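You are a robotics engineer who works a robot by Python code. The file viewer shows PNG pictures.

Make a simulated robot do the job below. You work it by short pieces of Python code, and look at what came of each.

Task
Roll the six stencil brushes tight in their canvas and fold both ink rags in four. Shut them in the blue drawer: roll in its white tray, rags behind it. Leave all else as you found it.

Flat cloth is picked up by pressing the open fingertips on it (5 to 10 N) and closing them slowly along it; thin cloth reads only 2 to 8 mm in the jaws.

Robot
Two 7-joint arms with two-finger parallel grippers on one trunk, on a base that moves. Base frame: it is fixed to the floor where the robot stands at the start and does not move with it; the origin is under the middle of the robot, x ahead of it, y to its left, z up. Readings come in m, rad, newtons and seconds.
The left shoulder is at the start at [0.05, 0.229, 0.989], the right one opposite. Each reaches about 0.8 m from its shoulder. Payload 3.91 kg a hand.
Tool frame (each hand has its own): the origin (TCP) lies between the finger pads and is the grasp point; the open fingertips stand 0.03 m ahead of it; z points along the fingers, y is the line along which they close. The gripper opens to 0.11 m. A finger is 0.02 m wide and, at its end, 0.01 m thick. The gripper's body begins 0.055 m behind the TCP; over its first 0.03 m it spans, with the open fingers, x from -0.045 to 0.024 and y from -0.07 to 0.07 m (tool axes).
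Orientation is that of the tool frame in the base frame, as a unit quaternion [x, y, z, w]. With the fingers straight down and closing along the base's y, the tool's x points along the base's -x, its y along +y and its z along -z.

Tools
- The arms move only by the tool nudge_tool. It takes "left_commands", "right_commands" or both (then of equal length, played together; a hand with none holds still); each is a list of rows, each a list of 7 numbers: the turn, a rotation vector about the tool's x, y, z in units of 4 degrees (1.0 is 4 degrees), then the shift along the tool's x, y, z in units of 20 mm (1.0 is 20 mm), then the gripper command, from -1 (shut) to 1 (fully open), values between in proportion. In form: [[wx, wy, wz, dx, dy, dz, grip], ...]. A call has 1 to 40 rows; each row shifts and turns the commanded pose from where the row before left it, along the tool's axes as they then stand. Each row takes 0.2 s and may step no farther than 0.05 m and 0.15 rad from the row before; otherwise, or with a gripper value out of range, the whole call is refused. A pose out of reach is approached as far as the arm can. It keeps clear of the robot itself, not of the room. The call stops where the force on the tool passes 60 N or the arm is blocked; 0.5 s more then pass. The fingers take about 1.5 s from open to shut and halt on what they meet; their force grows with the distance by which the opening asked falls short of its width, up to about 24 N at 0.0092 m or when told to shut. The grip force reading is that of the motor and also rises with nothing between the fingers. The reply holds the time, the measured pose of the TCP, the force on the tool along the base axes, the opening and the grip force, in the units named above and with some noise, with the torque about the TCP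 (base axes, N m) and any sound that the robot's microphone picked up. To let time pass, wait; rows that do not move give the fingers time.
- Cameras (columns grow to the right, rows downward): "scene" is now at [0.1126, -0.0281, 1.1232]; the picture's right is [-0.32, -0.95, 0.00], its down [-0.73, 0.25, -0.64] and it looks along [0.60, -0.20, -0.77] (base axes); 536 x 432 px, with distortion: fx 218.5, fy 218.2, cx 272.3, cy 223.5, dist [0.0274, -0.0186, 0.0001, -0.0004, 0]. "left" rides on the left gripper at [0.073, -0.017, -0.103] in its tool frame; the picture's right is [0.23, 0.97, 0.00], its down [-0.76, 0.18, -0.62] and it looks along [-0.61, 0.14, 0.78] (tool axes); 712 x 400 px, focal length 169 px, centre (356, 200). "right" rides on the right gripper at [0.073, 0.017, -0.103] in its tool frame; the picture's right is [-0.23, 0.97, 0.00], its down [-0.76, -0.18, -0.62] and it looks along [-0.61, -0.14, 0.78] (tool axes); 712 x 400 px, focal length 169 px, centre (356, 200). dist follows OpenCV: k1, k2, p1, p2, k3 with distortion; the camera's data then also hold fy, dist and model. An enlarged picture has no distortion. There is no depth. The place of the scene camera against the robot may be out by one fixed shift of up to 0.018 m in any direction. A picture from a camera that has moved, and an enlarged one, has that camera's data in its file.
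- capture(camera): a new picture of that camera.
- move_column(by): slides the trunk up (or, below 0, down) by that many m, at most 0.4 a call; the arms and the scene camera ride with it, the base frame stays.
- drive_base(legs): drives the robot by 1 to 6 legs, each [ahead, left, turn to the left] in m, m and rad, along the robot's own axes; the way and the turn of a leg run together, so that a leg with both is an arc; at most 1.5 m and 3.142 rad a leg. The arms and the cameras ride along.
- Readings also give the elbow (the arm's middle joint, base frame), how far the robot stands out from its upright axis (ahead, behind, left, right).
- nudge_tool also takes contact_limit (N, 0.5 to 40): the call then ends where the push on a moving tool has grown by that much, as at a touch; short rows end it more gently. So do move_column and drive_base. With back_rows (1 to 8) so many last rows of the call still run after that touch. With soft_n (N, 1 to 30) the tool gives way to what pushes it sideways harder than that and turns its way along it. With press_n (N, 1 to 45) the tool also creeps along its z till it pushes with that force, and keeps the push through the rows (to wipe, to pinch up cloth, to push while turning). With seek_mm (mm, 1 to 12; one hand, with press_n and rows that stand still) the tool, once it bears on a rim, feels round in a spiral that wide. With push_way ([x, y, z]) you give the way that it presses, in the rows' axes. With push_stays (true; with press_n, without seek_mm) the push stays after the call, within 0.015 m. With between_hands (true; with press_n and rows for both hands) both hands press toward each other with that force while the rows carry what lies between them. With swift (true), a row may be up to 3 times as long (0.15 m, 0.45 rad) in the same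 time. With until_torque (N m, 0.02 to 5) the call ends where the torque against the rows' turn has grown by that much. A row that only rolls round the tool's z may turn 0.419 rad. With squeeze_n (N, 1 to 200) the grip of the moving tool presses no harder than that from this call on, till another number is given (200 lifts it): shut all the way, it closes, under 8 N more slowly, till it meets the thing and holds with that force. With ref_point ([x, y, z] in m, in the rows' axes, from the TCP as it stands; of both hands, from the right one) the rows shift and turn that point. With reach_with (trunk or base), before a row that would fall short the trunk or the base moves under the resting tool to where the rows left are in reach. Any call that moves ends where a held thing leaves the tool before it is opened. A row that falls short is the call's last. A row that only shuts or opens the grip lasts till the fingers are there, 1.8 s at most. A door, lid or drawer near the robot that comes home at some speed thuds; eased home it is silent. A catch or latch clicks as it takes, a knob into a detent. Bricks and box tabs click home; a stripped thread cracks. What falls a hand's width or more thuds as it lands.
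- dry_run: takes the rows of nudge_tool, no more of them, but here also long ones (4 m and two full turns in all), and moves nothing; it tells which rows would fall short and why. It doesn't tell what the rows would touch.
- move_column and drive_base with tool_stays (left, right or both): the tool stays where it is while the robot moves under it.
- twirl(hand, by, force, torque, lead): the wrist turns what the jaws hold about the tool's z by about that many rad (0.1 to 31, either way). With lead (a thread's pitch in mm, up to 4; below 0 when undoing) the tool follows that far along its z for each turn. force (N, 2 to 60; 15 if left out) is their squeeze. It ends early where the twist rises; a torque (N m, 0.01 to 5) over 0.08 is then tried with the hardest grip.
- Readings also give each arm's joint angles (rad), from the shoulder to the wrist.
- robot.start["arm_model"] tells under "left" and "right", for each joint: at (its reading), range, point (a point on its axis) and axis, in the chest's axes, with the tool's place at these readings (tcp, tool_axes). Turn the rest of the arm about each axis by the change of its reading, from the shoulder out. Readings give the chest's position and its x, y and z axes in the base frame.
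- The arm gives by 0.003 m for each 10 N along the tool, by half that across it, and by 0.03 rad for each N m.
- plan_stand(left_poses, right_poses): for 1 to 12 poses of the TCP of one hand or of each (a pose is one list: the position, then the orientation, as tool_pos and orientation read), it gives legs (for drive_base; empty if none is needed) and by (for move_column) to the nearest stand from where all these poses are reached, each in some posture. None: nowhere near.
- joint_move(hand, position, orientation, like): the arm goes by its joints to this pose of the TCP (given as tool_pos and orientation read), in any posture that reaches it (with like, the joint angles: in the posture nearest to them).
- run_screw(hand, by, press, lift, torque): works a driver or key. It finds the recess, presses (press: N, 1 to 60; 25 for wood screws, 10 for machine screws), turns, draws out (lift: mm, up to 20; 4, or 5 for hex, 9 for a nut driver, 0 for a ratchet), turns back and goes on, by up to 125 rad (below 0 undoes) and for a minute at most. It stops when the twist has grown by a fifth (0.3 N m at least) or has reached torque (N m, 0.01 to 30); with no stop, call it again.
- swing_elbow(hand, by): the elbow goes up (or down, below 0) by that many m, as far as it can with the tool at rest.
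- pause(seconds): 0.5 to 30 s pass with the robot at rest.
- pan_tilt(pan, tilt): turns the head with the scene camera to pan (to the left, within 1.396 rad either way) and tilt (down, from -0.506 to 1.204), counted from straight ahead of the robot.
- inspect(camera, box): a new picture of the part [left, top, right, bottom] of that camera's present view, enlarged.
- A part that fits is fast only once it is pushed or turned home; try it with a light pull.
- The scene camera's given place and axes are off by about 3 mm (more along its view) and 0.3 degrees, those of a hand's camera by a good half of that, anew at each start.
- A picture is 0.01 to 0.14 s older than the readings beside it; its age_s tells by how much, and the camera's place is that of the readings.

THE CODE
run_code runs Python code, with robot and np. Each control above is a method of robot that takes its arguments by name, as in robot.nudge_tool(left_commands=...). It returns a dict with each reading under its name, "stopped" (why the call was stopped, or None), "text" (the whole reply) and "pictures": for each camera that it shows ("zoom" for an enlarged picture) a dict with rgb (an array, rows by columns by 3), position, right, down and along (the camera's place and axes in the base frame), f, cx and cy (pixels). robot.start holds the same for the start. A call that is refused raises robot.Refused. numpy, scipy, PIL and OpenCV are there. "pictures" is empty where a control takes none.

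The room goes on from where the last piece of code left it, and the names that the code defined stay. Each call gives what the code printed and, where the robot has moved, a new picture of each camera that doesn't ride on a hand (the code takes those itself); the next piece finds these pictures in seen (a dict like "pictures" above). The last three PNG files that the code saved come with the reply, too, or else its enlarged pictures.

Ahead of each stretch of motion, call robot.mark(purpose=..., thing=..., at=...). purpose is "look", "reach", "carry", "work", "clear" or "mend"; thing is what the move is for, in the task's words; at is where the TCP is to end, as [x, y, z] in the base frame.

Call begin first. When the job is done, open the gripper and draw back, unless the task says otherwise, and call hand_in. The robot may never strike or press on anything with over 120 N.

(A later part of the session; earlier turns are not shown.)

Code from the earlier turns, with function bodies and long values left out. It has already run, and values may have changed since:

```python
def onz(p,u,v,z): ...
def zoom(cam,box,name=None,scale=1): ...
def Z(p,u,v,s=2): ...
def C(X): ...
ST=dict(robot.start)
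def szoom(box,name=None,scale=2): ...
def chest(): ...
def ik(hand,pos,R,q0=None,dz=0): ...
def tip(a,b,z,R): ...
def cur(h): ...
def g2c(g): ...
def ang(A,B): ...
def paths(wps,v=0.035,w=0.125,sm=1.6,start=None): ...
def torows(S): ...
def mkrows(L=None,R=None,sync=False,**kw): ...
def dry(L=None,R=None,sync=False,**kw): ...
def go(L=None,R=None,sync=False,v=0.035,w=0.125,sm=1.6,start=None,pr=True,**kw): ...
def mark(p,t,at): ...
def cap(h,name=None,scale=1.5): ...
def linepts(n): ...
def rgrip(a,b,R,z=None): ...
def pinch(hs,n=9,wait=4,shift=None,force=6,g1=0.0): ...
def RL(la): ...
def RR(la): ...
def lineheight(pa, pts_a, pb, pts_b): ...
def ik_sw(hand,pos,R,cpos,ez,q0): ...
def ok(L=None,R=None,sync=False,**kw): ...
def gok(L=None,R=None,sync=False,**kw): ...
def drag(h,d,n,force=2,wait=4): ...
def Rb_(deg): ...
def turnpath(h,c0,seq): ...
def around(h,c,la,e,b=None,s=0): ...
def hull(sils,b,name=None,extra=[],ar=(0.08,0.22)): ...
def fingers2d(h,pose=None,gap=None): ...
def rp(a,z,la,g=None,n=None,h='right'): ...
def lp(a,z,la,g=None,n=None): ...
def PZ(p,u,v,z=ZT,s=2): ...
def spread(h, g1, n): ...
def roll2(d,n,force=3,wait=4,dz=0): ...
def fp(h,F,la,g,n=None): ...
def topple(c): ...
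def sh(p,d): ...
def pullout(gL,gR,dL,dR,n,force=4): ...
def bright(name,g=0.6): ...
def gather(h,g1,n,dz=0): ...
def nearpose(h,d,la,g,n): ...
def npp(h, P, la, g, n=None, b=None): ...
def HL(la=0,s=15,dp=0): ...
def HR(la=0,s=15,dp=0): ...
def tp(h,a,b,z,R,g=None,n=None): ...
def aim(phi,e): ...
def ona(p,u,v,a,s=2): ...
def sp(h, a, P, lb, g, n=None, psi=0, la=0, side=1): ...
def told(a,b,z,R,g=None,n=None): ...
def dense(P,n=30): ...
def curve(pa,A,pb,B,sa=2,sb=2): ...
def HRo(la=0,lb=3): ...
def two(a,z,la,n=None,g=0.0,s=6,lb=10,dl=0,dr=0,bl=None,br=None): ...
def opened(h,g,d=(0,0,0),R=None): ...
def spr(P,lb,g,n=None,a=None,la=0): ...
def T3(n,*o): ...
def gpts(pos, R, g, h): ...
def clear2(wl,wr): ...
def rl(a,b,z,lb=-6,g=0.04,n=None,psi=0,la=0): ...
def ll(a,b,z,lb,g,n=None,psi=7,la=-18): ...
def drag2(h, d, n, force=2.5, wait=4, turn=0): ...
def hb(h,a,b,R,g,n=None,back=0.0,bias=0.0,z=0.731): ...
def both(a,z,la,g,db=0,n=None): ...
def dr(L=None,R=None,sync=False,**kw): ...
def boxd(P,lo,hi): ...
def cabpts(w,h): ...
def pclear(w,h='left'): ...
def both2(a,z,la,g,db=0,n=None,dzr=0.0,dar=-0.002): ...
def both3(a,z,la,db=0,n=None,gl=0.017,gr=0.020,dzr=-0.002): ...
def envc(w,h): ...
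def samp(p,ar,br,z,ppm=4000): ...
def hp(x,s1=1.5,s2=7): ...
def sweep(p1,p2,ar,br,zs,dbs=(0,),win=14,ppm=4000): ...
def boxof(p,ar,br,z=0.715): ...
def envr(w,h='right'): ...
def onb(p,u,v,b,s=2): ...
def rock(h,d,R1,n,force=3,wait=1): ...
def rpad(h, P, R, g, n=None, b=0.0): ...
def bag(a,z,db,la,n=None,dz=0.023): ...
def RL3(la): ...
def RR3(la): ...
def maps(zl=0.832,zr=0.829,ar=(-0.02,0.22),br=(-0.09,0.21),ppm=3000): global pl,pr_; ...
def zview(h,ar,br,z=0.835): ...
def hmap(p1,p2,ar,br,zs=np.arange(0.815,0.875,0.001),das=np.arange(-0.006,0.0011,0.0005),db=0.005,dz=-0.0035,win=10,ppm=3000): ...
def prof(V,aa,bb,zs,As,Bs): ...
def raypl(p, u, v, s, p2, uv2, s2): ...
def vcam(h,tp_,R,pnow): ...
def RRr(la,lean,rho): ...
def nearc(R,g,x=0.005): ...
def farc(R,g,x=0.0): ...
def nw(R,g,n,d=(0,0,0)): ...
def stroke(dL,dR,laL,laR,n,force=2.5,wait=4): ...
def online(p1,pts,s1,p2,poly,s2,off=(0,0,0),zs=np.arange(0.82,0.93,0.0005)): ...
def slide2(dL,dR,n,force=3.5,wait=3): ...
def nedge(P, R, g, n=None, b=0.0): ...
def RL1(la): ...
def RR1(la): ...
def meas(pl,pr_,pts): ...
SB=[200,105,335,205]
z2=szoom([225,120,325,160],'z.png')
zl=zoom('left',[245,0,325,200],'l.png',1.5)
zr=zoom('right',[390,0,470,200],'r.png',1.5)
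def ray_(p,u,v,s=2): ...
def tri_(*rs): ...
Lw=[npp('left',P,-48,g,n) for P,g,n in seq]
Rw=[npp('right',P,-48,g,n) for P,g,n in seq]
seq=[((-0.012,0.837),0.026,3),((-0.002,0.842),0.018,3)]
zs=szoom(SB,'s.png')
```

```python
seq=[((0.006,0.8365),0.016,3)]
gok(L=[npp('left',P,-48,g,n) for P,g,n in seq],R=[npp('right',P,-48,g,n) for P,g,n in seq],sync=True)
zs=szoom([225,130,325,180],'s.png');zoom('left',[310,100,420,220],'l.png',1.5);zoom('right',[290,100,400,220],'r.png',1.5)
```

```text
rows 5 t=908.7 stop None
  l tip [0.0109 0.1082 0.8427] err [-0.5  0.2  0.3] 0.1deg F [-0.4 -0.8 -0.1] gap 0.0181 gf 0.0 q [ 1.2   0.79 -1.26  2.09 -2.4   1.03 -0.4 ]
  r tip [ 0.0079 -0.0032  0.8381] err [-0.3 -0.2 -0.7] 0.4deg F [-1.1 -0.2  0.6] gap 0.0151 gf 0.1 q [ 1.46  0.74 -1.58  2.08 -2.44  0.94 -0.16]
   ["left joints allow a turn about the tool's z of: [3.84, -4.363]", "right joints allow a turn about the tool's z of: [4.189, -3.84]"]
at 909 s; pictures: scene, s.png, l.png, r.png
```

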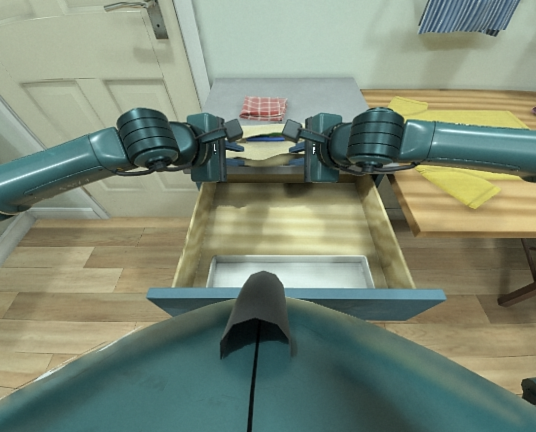

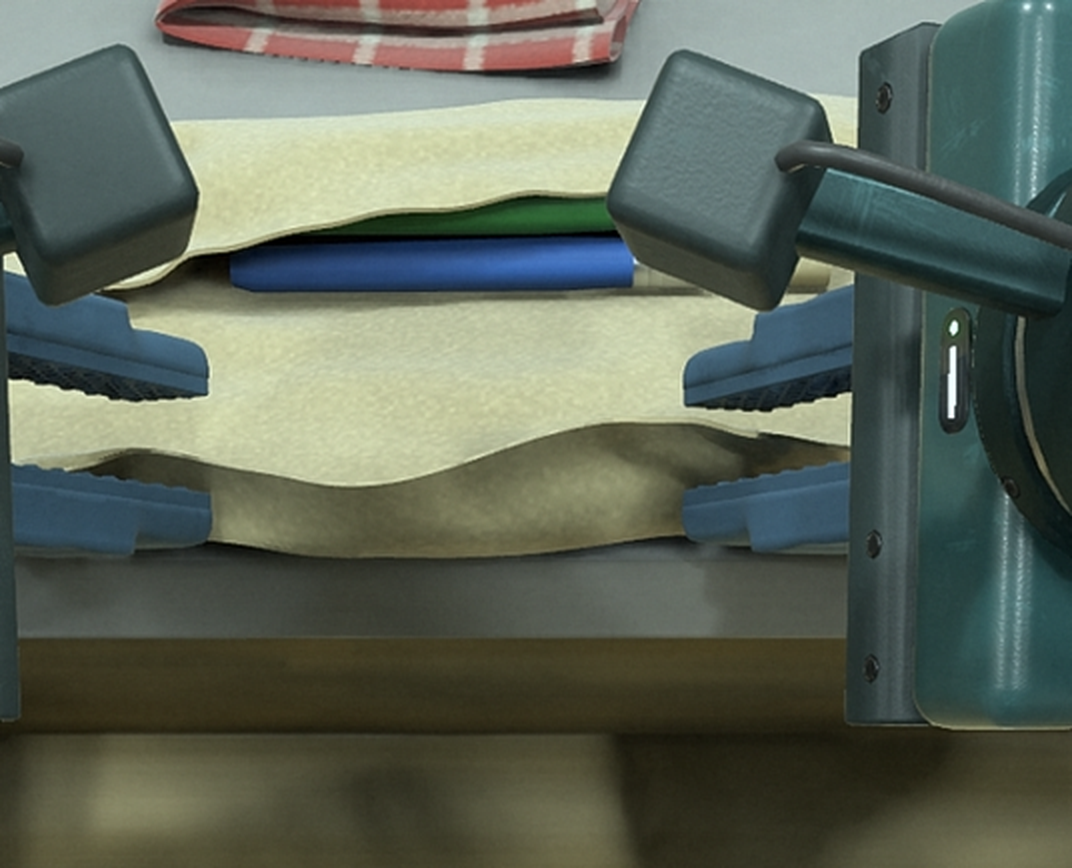

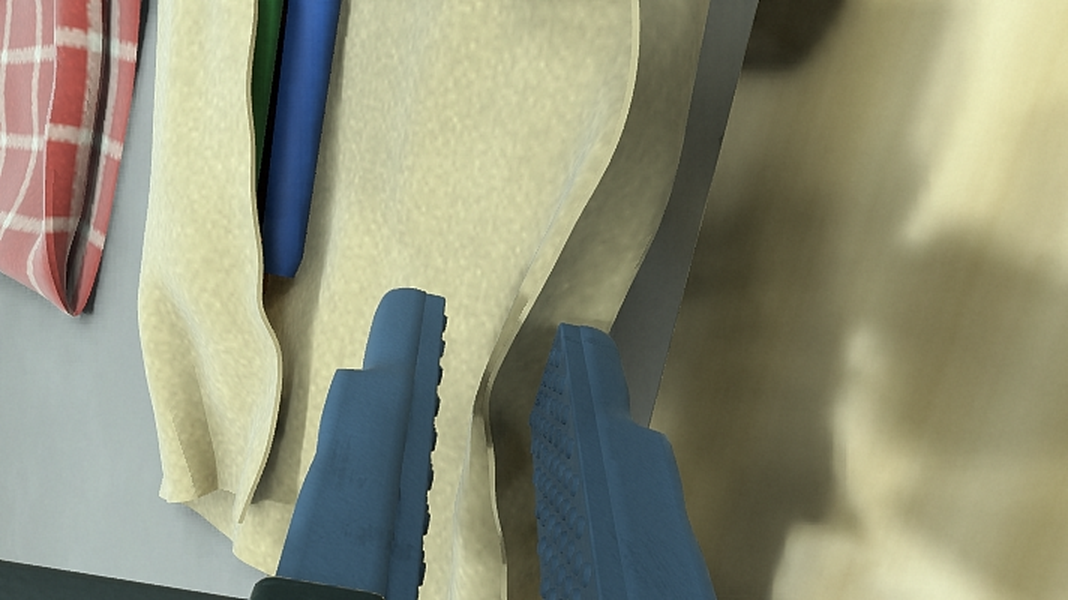

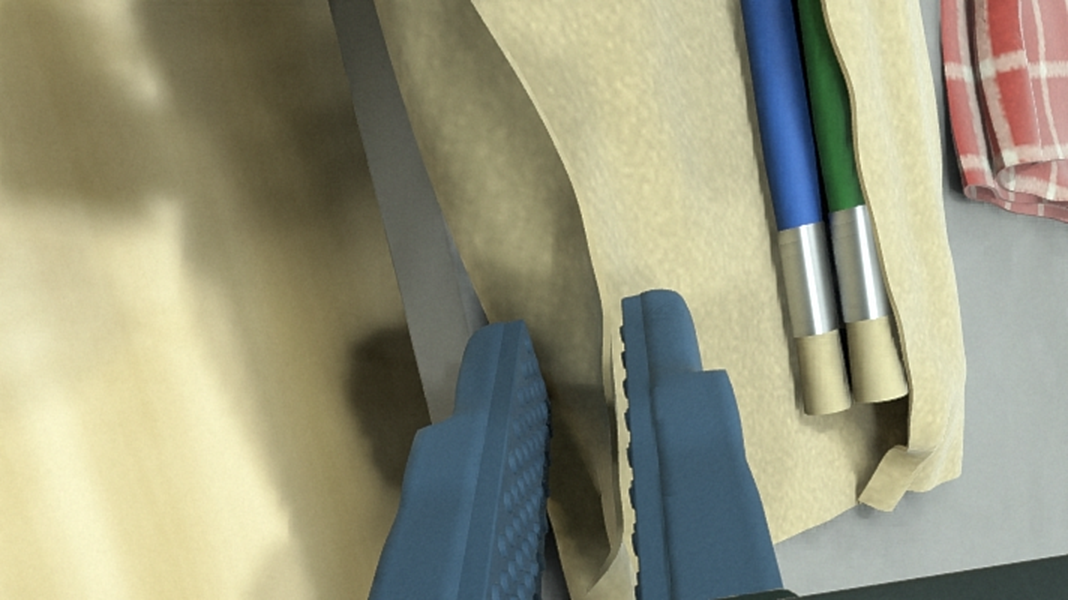

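```python
mark('work','canvas: take the hem and wrap the tail over the brushes',tip(0.06,0.05,0.915,RL(-20)))
gok(L=[npp('left',(0.007,0.8375),-48,0.0,5)],R=[npp('right',(0.007,0.8375),-48,0.0,5)],sync=True)
szoom([225,130,325,180],'z.png')
assert ST['left_finger_gap']>0.001 and ST['right_finger_gap']>0.001
seq=[((0.017,0.866),-38,3),((0.040,0.896),-26,3),((0.064,0.915),-17,3)]
gok(L=[npp('left',P,la,0,n) for P,la,n in seq],R=[npp('right',P,la,0,n) for P,la,n in seq],sync=True)
zs=szoom([205,70,335,185],'s.png');pl=zoom('left',[250,0,450,220],'l.png',1.3);pr_=zoom('right',[260,0,460,220],'r.png',1.3)
```

```text
rows 7 t=910.9 stop None
  l tip [0.0069 0.108  0.8374] err [-0.1 -0.1 -0.1] 0.3deg F [ 0.3 -0.9  0.1] gap 0.0019 gf 24.0 q [ 1.18  0.79 -1.27  2.1  -2.43  1.03 -0.38]
  r tip [ 0.0048 -0.0031  0.8343] err [ 0.8 -0.2  0.3] 0.2deg F [-1.  -0.1  0.5] gap 0.0021 gf 14.7 q [ 1.45  0.74 -1.59  2.09 -2.47  0.95 -0.14]
   ["left joints allow a turn about the tool's z of: [3.84, -4.363]", "right joints allow a turn about the tool's z of: [4.189, -3.84]"]
rows 11 t=913.7 stop None
  l tip [0.0635 0.1076 0.9151] err [-0.6 -0.3 -0. ] 0.4deg F [ 0.2 -0.7 -0.3] gap 0.0019 gf 24.1 q [ 1.5   0.51 -1.15  1.43 -1.63  1.41 -0.76]
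  r tip [ 0.0595 -0.0022  0.9118] err [-1.7  0.9  0.3] 0.9deg F [-1.2 -0.1  0.5] gap 0.0021 gf 15.1 q [ 1.68  0.5  -1.45  1.43 -1.47  1.24 -0.7 ]
   ["left joints allow a turn about the tool's z of: [2.094, -3.665]", "right joints allow a turn about the tool's z of: [3.665, -2.269]"]
at 914 s; pictures: scene, s.png, l.png, r.png
```

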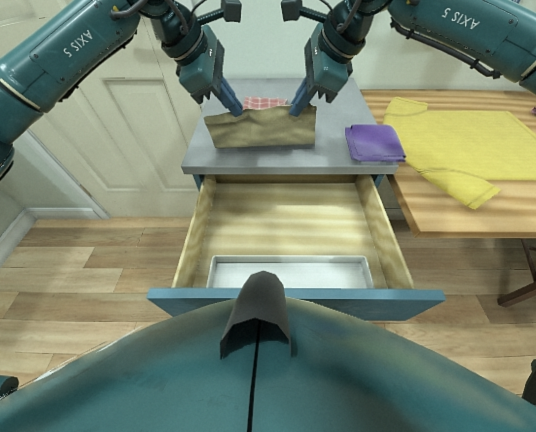

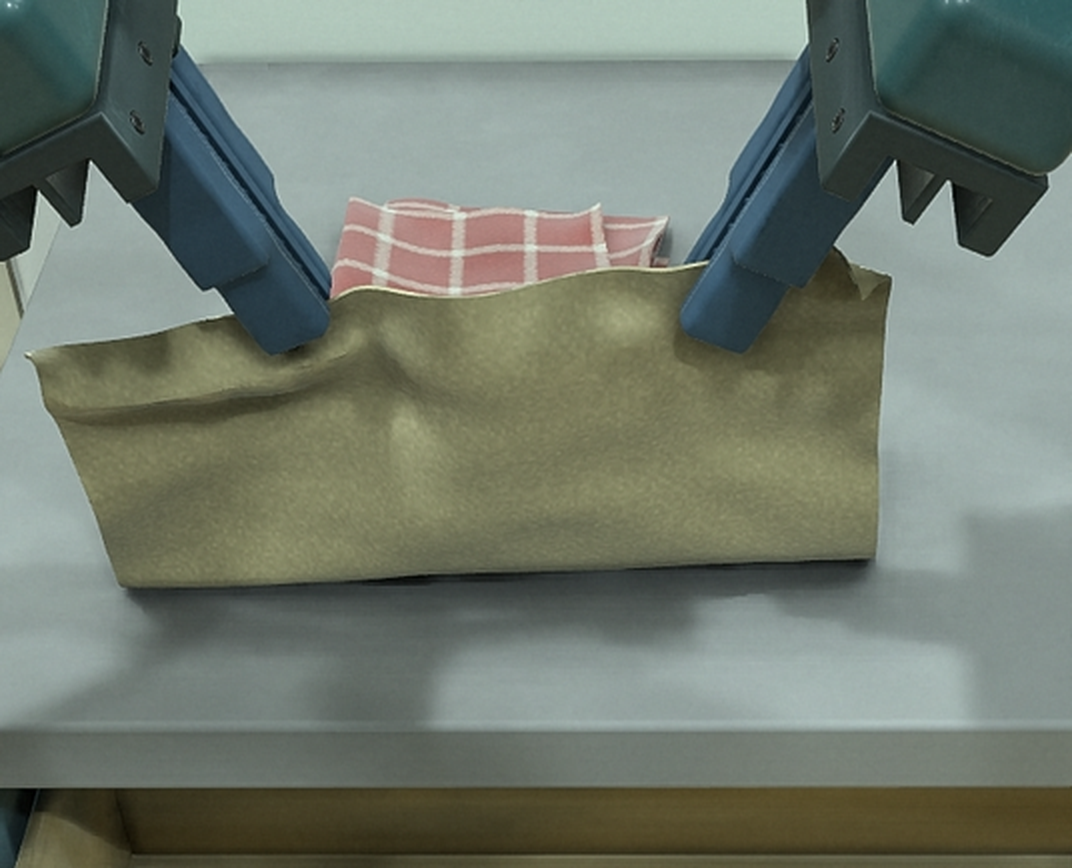

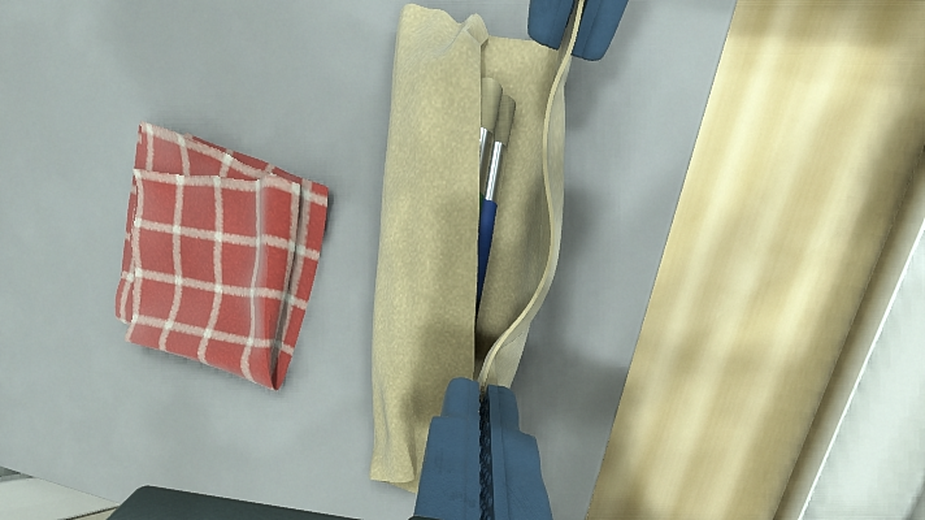

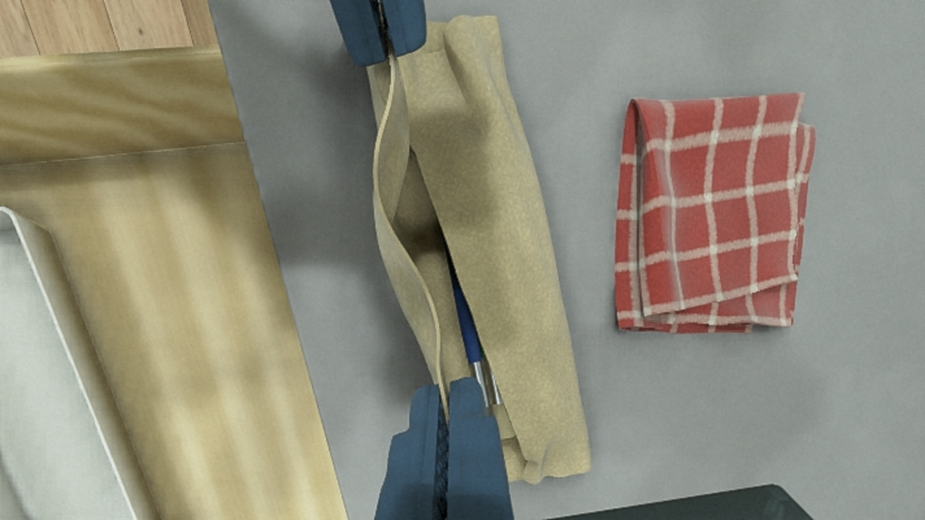

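```python
meas(pl,pr_,[('l rear',pl,(372,380)),('l rear',pl,(385,170)),('l hem',pl,(476,330)),('l hem',pl,(481,130)),('l blue',pl,(488,201)),('r rear',pr_,(580,410)),('r hem',pr_,(490,365)),('r hem',pr_,(430,190)),('r blue',pr_,(476,362))])
print([PZ(zs,*uv,0.825).round(3).tolist() for uv in [(122,586),(290,582),(720,565),(874,558)]])
BL=0.111;BRr=-0.005
seq=[((0.078,0.928),-12,3),((0.092,0.936),-8,3)]
gok(L=[npp('left',P,la,0,n) for P,la,n in seq],R=[npp('right',(P[0]+0.002,P[1]),la,0,n) for P,la,n in seq],sync=True)
zs=szoom([205,70,335,185],'s.png');pl=zoom('left',[250,0,450,220],'l.png',1.3);pr_=zoom('right',[260,0,460,220],'r.png',1.3)
```

```text
l rear [[0.1497, 0.1108, 0.825], [0.1435, 0.1102, 0.838]]
l rear [[0.1603, -0.006, 0.825], [0.1534, -0.0003, 0.838]]
l hem [[0.0902, 0.0698, 0.825], [0.0872, 0.0714, 0.838]]
l hem [[0.1087, -0.0308, 0.825], [0.1047, -0.0238, 0.838]]
l blue [[0.0976, 0.0024, 0.825], [0.0942, 0.0076, 0.838]]
r rear [[0.156, -0.0267, 0.825], [0.1491, -0.0248, 0.838]]
r hem [[0.1028, 0.0119, 0.825], [0.0988, 0.0117, 0.838]]
r hem [[0.0869, 0.1074, 0.825], [0.0839, 0.1019, 0.838]]
r blue [[0.0946, 0.0152, 0.825], [0.0912, 0.0148, 0.838]]
[[0.064, 0.175, 0.825], [0.066, 0.122, 0.825], [0.076, -0.017, 0.825], [0.079, -0.067, 0.825]]
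rows 8 t=915.7 stop None
  l tip [0.0928 0.1118 0.9352] err [ 0.9  0.9 -0.8] 0.3deg F [ 0.  -0.8  0.3] gap 0.0019 gf 23.8 q [ 1.59  0.34 -1.14  1.02 -1.52  1.57 -0.91]
  r tip [ 0.0911 -0.0049  0.9319] err [ 0.2 -0.2 -0.7] 0.7deg F [-1.2  0.2  0.4] gap 0.0021 gf 14.5 q [ 1.7   0.33 -1.4   1.02 -1.31  1.43 -0.89]
   ["left joints allow a turn about the tool's z of: [2.094, -3.84]", "right joints allow a turn about the tool's z of: [4.014, -2.094]"]
at 916 s; pictures: scene, s.png, l.png, r.png
```

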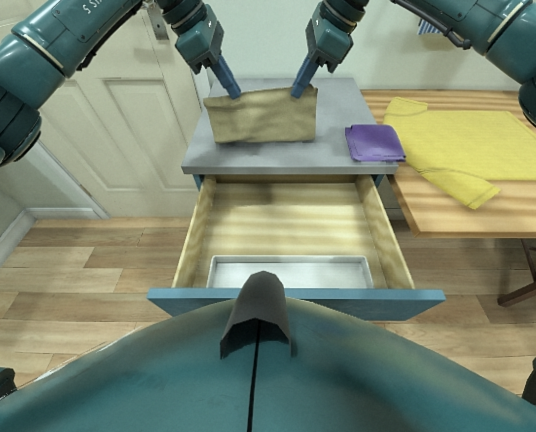

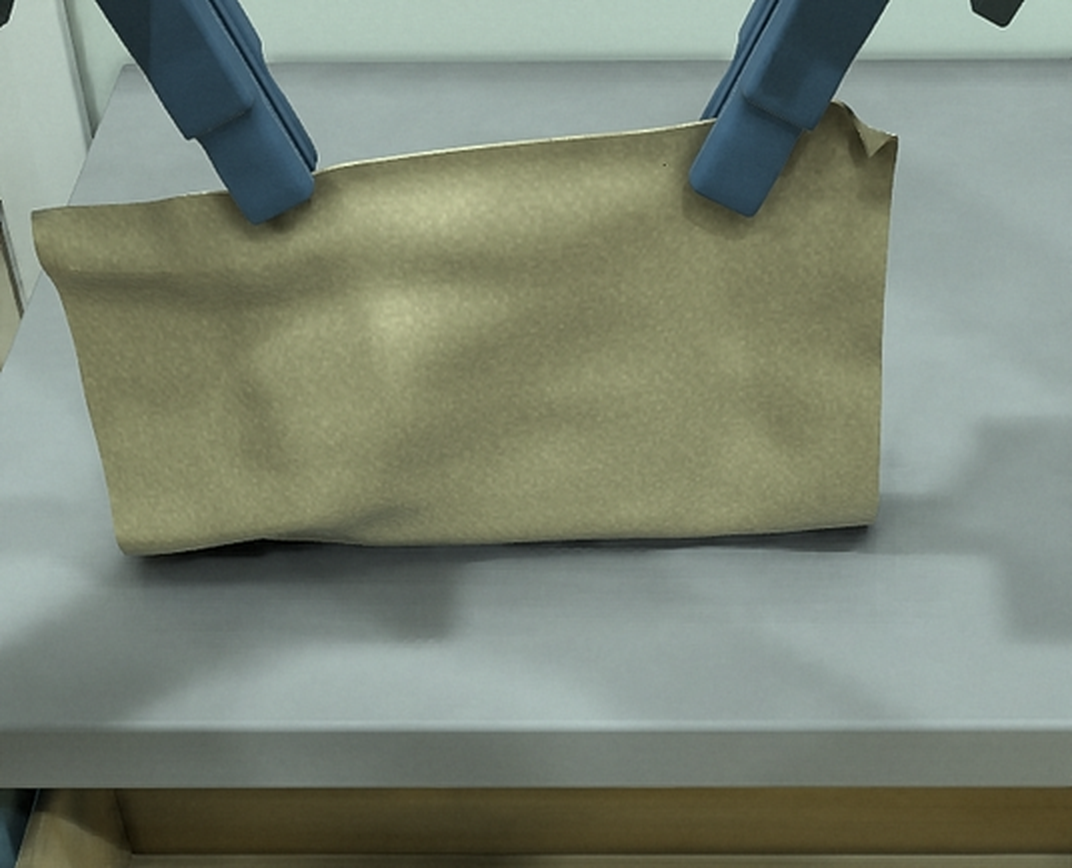

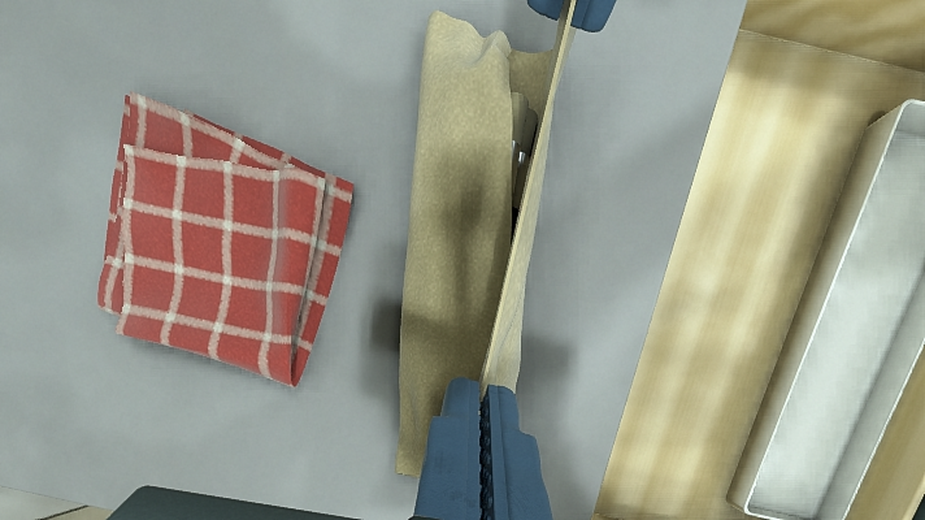

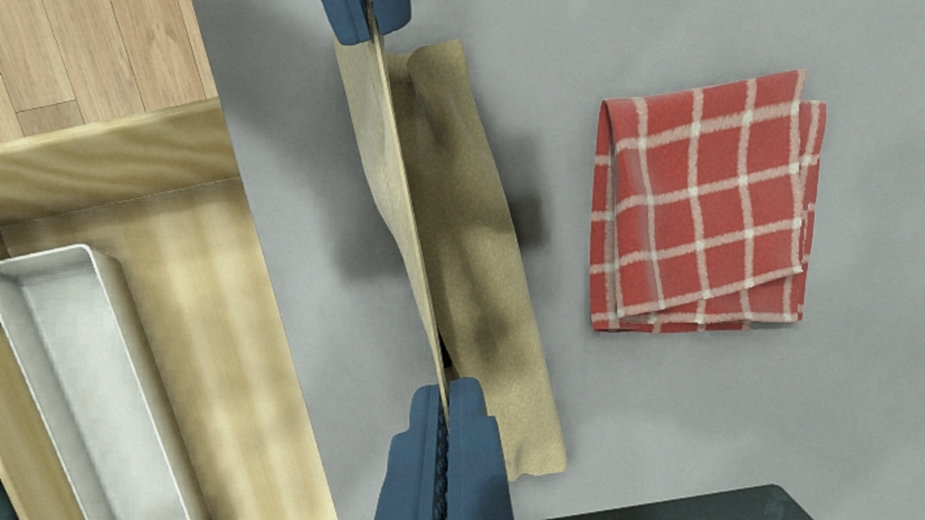

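```python
meas(pl,pr_,[('l rear',pl,(400,380)),('l rear',pl,(415,150)),('r rear',pr_,(555,410))])
print([PZ(zs,*uv,0.825).round(3).tolist() for uv in [(130,554),(350,544),(720,535),(874,525)]])
zl0=zoom('left',[365,10,425,110],'l0.png',1.3)
gok(L=[npp('left',(0.103,0.9455),-6,0,4)],R=[npp('right',(0.105,0.9475),-6,0,4)],sync=True)
zs=szoom([205,70,335,185],'s.png');pl=zoom('left',[300,0,450,200],'l.png',1.3);pr_=zoom('right',[280,0,430,200],'r.png',1.3)
```

```text
l rear [[0.1473, 0.112, 0.825], [0.1444, 0.1116, 0.838]]
l rear [[0.1599, -0.0168, 0.825], [0.1564, -0.0109, 0.838]]
r rear [[0.1579, -0.0258, 0.825], [0.1544, -0.0244, 0.838]]
[[0.081, 0.175, 0.825], [0.087, 0.104, 0.825], [0.092, -0.018, 0.825], [0.098, -0.069, 0.825]]
rows 6 t=917.8 stop None
  l tip [0.1028 0.1109 0.9462] err [-0.3 -0.2  0.8] 0.2deg F [-0.1 -1.1 -0.3] gap 0.0019 gf 23.2 q [ 1.64  0.27 -1.15  0.87 -1.51  1.62 -0.97]
  r tip [ 0.1028 -0.0053  0.9444] err [ 0.7 -0.1  0.5] 0.5deg F [-1.3 -0.   0.4] gap 0.0021 gf 14.3 q [ 1.74  0.25 -1.4   0.85 -1.3   1.5  -0.95]
   ["left joints allow a turn about the tool's z of: [1.92, -4.014]", "right joints allow a turn about the tool's z of: [4.014, -1.92]"]
at 918 s; pictures: scene, s.png, l.png, r.png
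```

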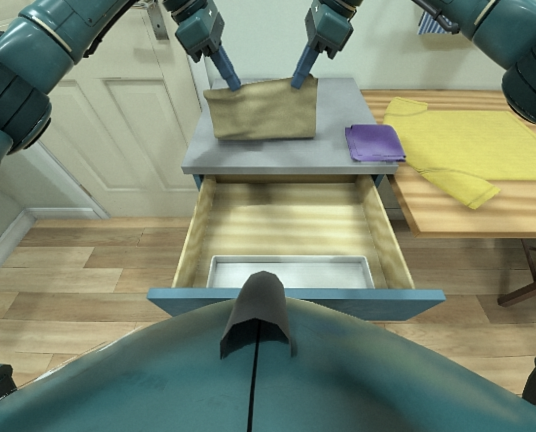

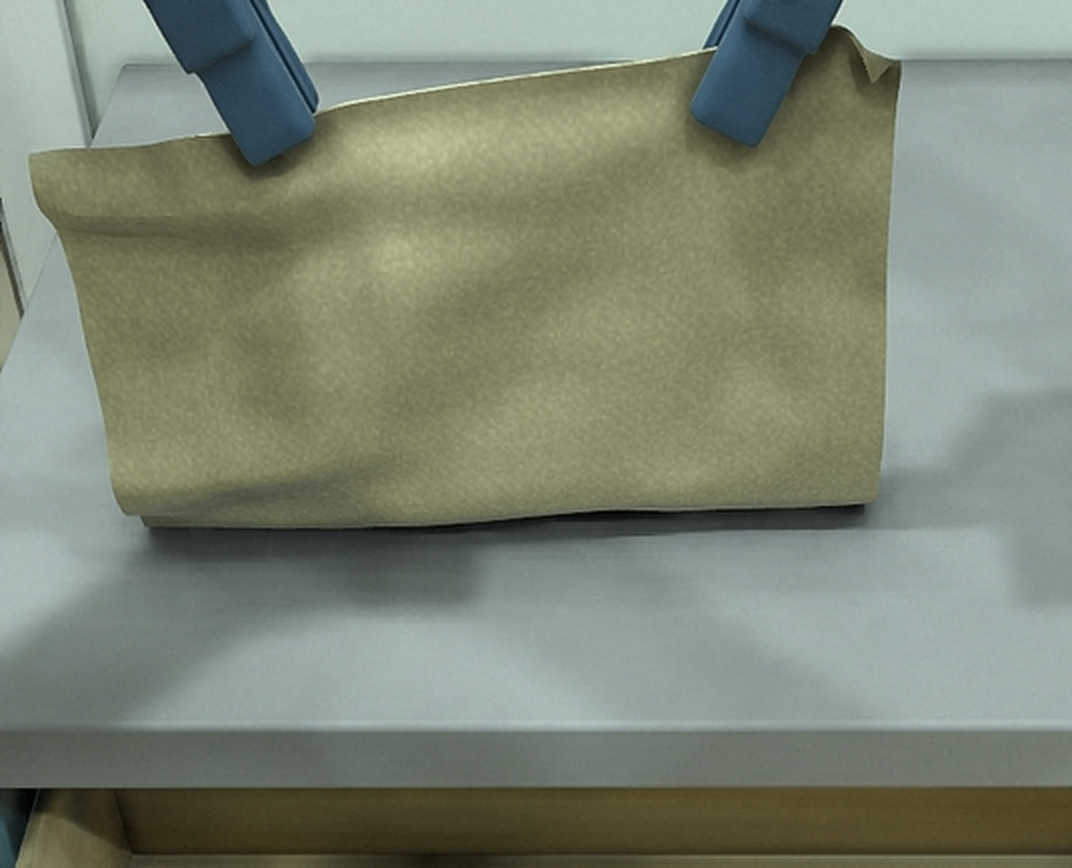

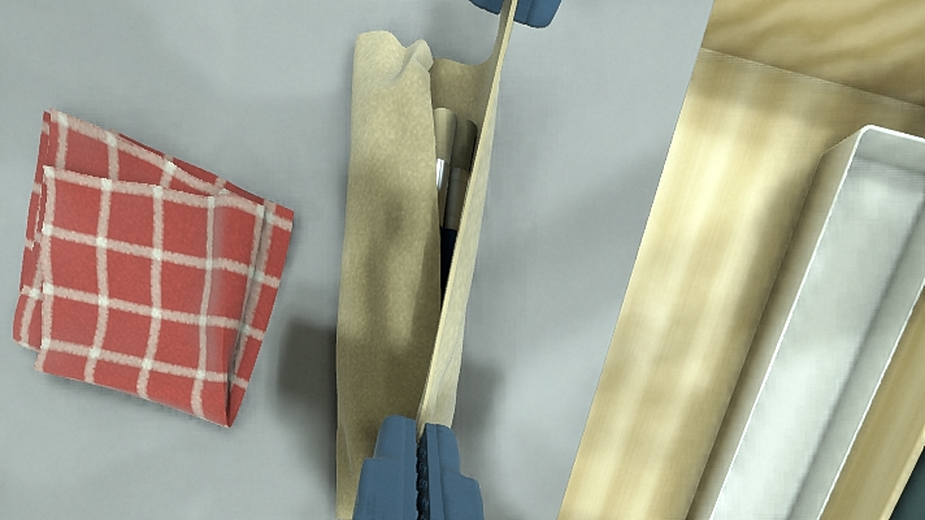

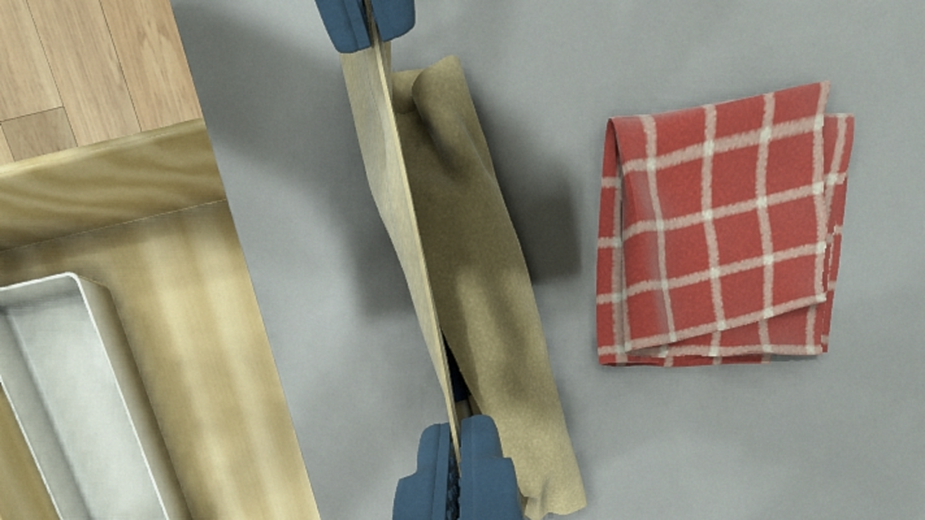

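```python
meas(pl,pr_,[('l rear',pl,(337,420)),('l rear',pl,(347,180)),('l hem',pl,(438,230)),('l front',pl,(468,250)),('r rear',pr_,(572,450)),('r rear',pr_,(522,270)),('r hem',pr_,(470,400)),('r front',pr_,(410,300)),('rag',pl,(230,428)),('rag',pl,(293,210)),('rag r',pr_,(598,360)),('rag r',pr_,(608,120))])
print([PZ(zs,*uv,0.825).round(3).tolist() for uv in [(150,527),(350,526),(720,510),(874,503)]])
for a,z,la in [(0.135,0.935,-8),(0.16,0.91,-10),(0.16,0.91,-15),(0.18,0.88,-15),(0.18,0.88,-20),(0.185,0.86,-20),(0.175,0.832,-15),(0.175,0.832,-20),(0.165,0.832,-12)]:
    o=[ik(h,*f(a,z,la)[:2]) for h,f in [('left',lp),('right',rp)]]
    print(a,z,la,[(x[0].round(2).tolist(),round(float(x[1]),4)) for x in o])
print(C(np.array(ST['chest position'])),ST['stands out'])
```

```text
l rear [[0.1505, 0.1124, 0.825], [0.1482, 0.1118, 0.838]]
l rear [[0.166, -0.0138, 0.825], [0.163, -0.0083, 0.838]]
l hem [[0.1126, -0.0001, 0.825], [0.1121, 0.0047, 0.838]]
l front [[0.094, 0.0062, 0.825], [0.0945, 0.0107, 0.838]]
r rear [[0.1655, -0.0277, 0.825], [0.1625, -0.0261, 0.838]]
r rear [[0.1535, 0.0772, 0.825], [0.1511, 0.0739, 0.838]]
r hem [[0.1103, 0.0145, 0.825], [0.11, 0.0141, 0.838]]
r front [[0.0884, 0.0753, 0.825], [0.0891, 0.072, 0.838]]
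rag [[0.2138, 0.1304, 0.825], [0.2085, 0.129, 0.838]]
rag [[0.1927, 0.0063, 0.825], [0.1884, 0.0108, 0.838]]
rag r [[0.1886, 0.0209, 0.825], [0.1845, 0.0202, 0.838]]
rag r [[0.2106, 0.138, 0.825], [0.2055, 0.1317, 0.838]]
[[0.097, 0.171, 0.825], [0.097, 0.105, 0.825], [0.107, -0.018, 0.825], [0.111, -0.07, 0.825]]
0.135 0.935 -8 [([1.65, 0.17, -1.16, 0.63, -1.53, 1.57, -1.13], 0.0), ([1.72, 0.16, -1.41, 0.64, -1.31, 1.47, -1.09], 0.0)]
0.16 0.91 -10 [([1.65, 0.07, -1.17, 0.4, -1.55, 1.5, -1.28], 0.0), ([1.69, 0.06, -1.41, 0.43, -1.32, 1.43, -1.23], 0.0)]
0.16 0.91 -15 [([1.6, 0.2, -1.18, 0.68, -1.59, 1.42, -1.17], 0.0), ([1.67, 0.18, -1.42, 0.69, -1.37, 1.32, -1.13], 0.0)]
0.18 0.88 -15 [([1.59, 0.09, -1.18, 0.43, -1.58, 1.38, -1.32], 0.0), ([1.63, 0.07, -1.43, 0.45, -1.36, 1.3, -1.27], 0.0)]
0.18 0.88 -20 [([1.54, 0.2, -1.19, 0.69, -1.63, 1.29, -1.21], 0.0), ([1.61, 0.19, -1.44, 0.7, -1.42, 1.19, -1.17], 0.0)]
0.185 0.86 -20 [([1.51, 0.18, -1.19, 0.65, -1.63, 1.26, -1.25], 0.0), ([1.58, 0.17, -1.45, 0.66, -1.41, 1.16, -1.2], 0.0)]
0.175 0.832 -15 [([1.49, 0.15, -1.2, 0.57, -1.6, 1.3, -1.27], 0.0), ([1.55, 0.13, -1.44, 0.58, -1.38, 1.21, -1.23], 0.0)]
0.175 0.832 -20 [([1.45, 0.24, -1.2, 0.77, -1.65, 1.22, -1.19], 0.0), ([1.53, 0.22, -1.46, 0.78, -1.45, 1.11, -1.14], 0.0)]
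0.165 0.832 -12 [([1.49, 0.15, -1.19, 0.57, -1.58, 1.35, -1.26], 0.0), ([1.55, 0.13, -1.44, 0.58, -1.37, 1.26, -1.21], 0.0)]
[-0.519  0.039  1.013] [0.67, 0.3, 0.37, 0.36]
at 918 s; pictures: none, as the robot has not moved
```

```python
zl=zoom('left',[345,5,420,110],'l.png',2);bright('l.png',0.75)
zr=zoom('right',[310,10,400,130],'r.png',2);bright('r.png',0.75)
```

```text
at 918 s; pictures: l.png, r.png
```

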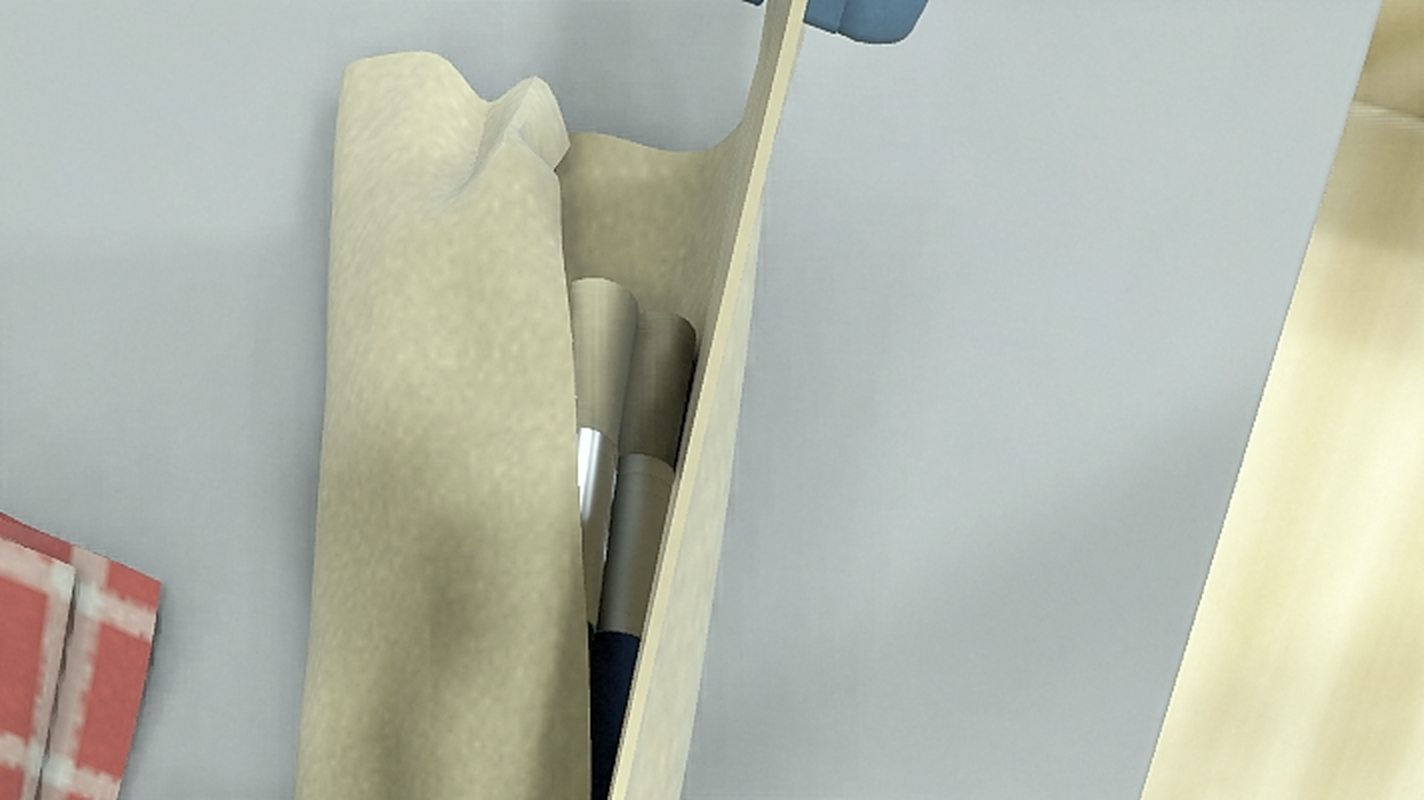

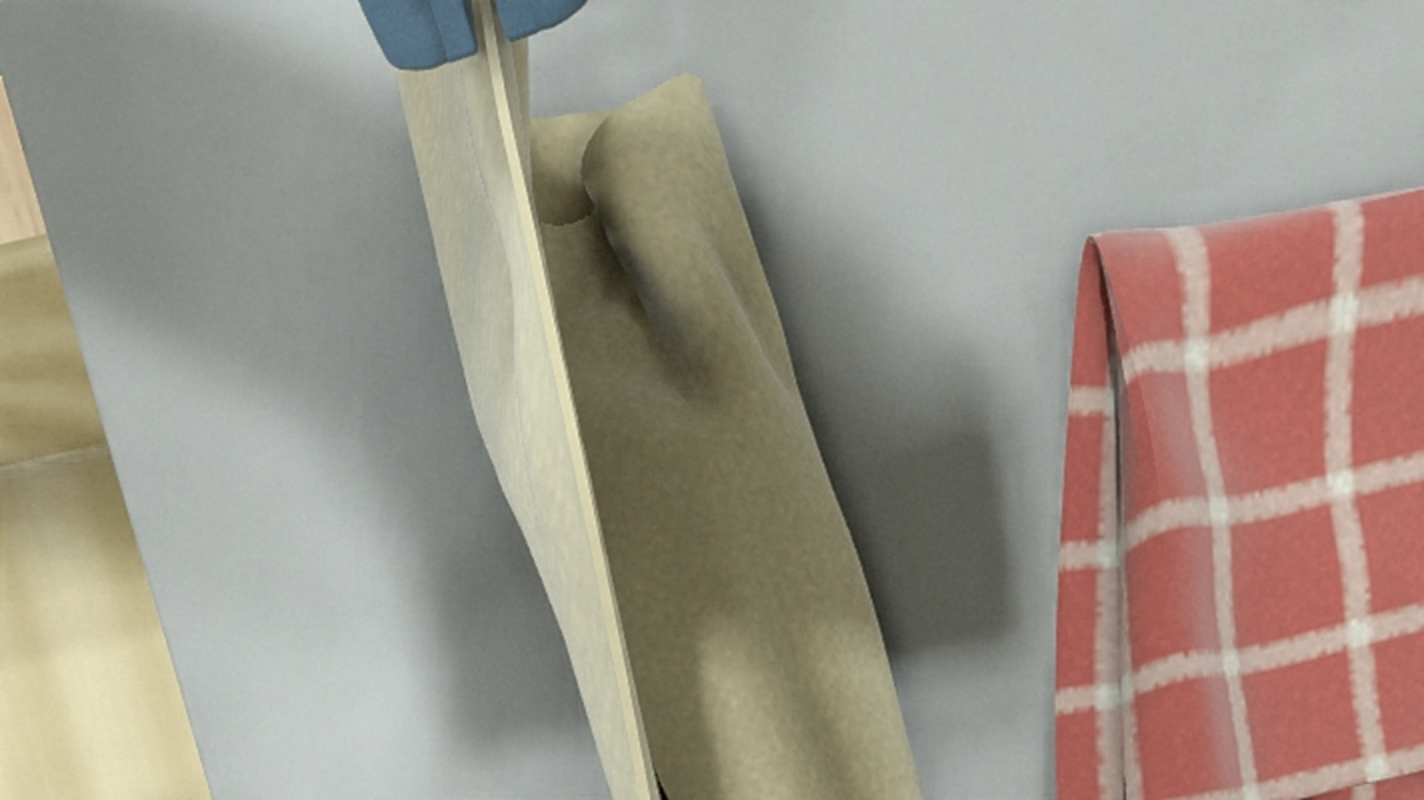

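```python
mark('work','canvas: wrap the tail over the brushes',tip(0.175,0.05,0.86,RL(-18)))
seq=[((0.130,0.936),-9,3),((0.156,0.914),-13,3),((0.174,0.886),-17,3),((0.180,0.862),-18,3)]
gok(L=[npp('left',(P[0]-0.001*i,P[1]),la,0,n,0.111-0.001*i) for i,(P,la,n) in enumerate(seq)],R=[npp('right',(P[0]+0.003+0.001*i,P[1]+0.001),la,0,n,-0.005-0.001*i) for i,(P,la,n) in enumerate(seq)],sync=True)
zs=szoom([205,85,335,175],'s.png');pl=zoom('left',[270,0,470,220],'l.png',1.3);pr_=zoom('right',[240,0,440,220],'r.png',1.3)
```

```text
rows 14 t=921.3 stop None
  l tip [0.1769 0.1079 0.8612] err [ 0.  -0.1 -0.8] 0.2deg F [ 0.  -1.1 -0.1] gap 0.0019 gf 23.7 q [ 1.52  0.18 -1.19  0.65 -1.61  1.3  -1.23]
  r tip [ 0.1825 -0.0077  0.8597] err [-0.3  0.1  0.1] 0.4deg F [-1.2  0.1  0.6] gap 0.0021 gf 14.5 q [ 1.59  0.12 -1.42  0.56 -1.39  1.22 -1.25]
   ["left joints allow a turn about the tool's z of: [1.745, -4.189]", "right joints allow a turn about the tool's z of: [4.189, -1.745]"]
at 921 s; pictures: scene, s.png, l.png, r.png
```

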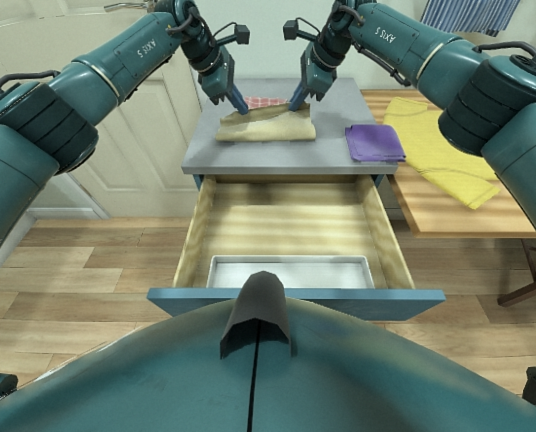

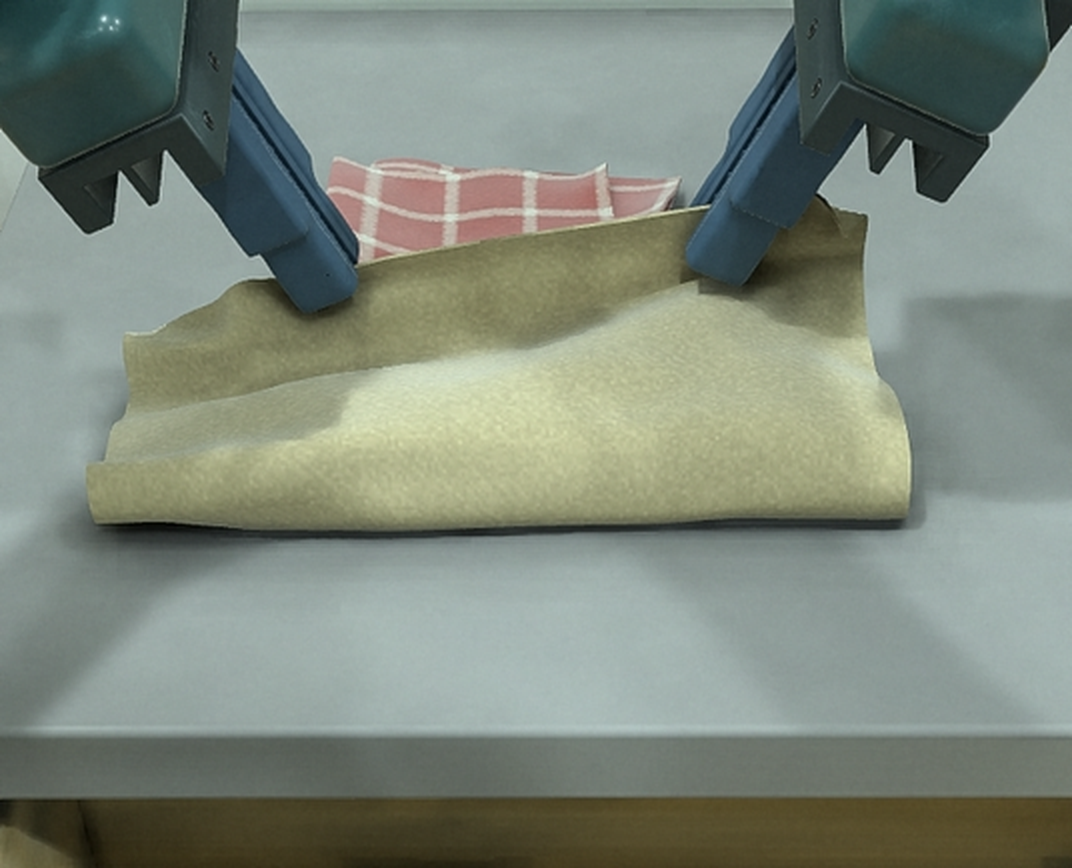

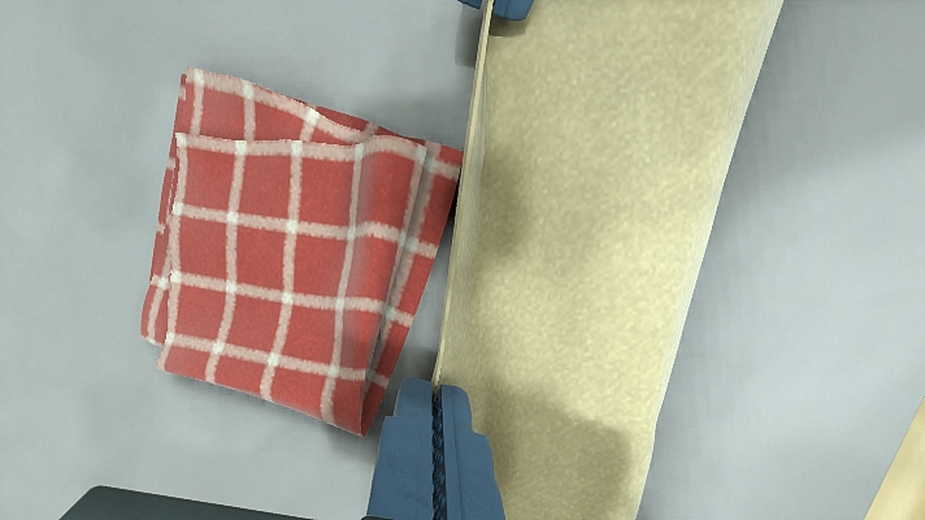

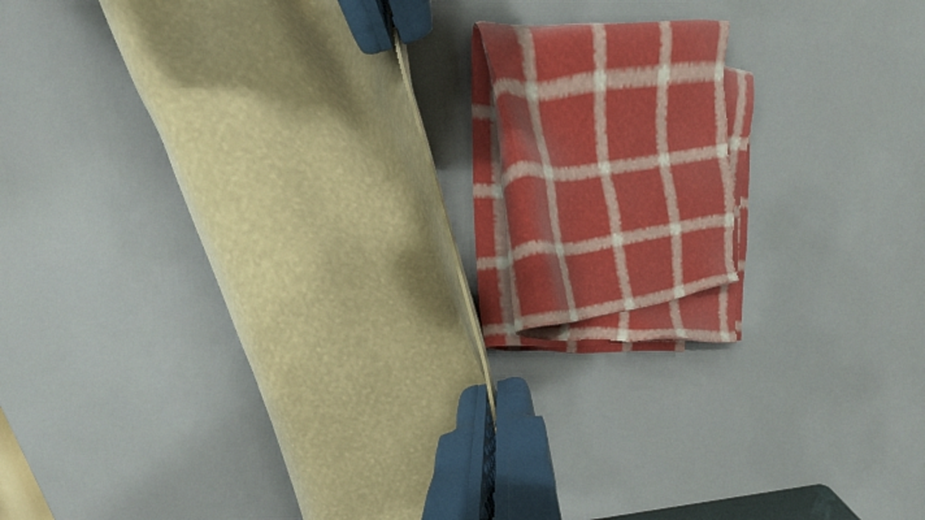

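```python
meas(pl,pr_,[('l front',pl,(655,430)),('l front',pl,(725,180)),('r front',pr_,(280,440)),('r front',pr_,(185,200))])
mark('work','canvas: draw the wrap tight',tip(0.135,0.05,0.832,RL(-8)))
Lw=[npp('left',(0.177,0.846),-17,0,2,0.107),npp('left',(0.174,0.8335),-15,0,3,0.107),npp('left',(0.155,0.8325),-11,0,3,0.107),npp('left',(0.132,0.832),-7,0,4,0.107)]
Rw=[npp('right',(0.185,0.847),-17,0,2,-0.009),npp('right',(0.182,0.8345),-15,0,3,-0.009),npp('right',(0.159,0.8325),-11,0,3,-0.009),npp('right',(0.136,0.832),-7,0,4,-0.009)]
gok(L=Lw,R=Rw,sync=True)
zs=szoom([205,95,335,185],'s.png');pl=zoom('left',[270,0,470,220],'l.png',1.3);pr_=zoom('right',[240,0,440,220],'r.png',1.3)
```

```text
l front [[0.0866, 0.0992, 0.825], [0.0907, 0.0992, 0.838]]
l front [[0.0908, 0.005, 0.825], [0.0947, 0.0116, 0.838]]
r front [[0.0934, -0.0019, 0.825], [0.0975, -0.0016, 0.838]]
r front [[0.0887, 0.0908, 0.825], [0.0932, 0.0846, 0.838]]
rows 14 t=924.4 stop None
  l tip [0.1326 0.1068 0.8322] err [ 0.4 -0.3  0.2] 0.5deg F [ 0.2 -1.3  0.1] gap 0.0019 gf 24.5 q [ 1.47  0.23 -1.2   0.76 -1.57  1.42 -1.1 ]
  r tip [ 0.1331 -0.01    0.8279] err [-0.  -0.9 -0.6] 0.2deg F [-0.7  0.3  0.5] gap 0.0021 gf 14.3 q [ 1.54  0.21 -1.44  0.74 -1.36  1.32 -1.1 ]
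   ["left joints allow a turn about the tool's z of: [1.745, -4.014]", "right joints allow a turn about the tool's z of: [4.189, -1.92]"]
at 924 s; pictures: scene, s.png, l.png, r.png
```

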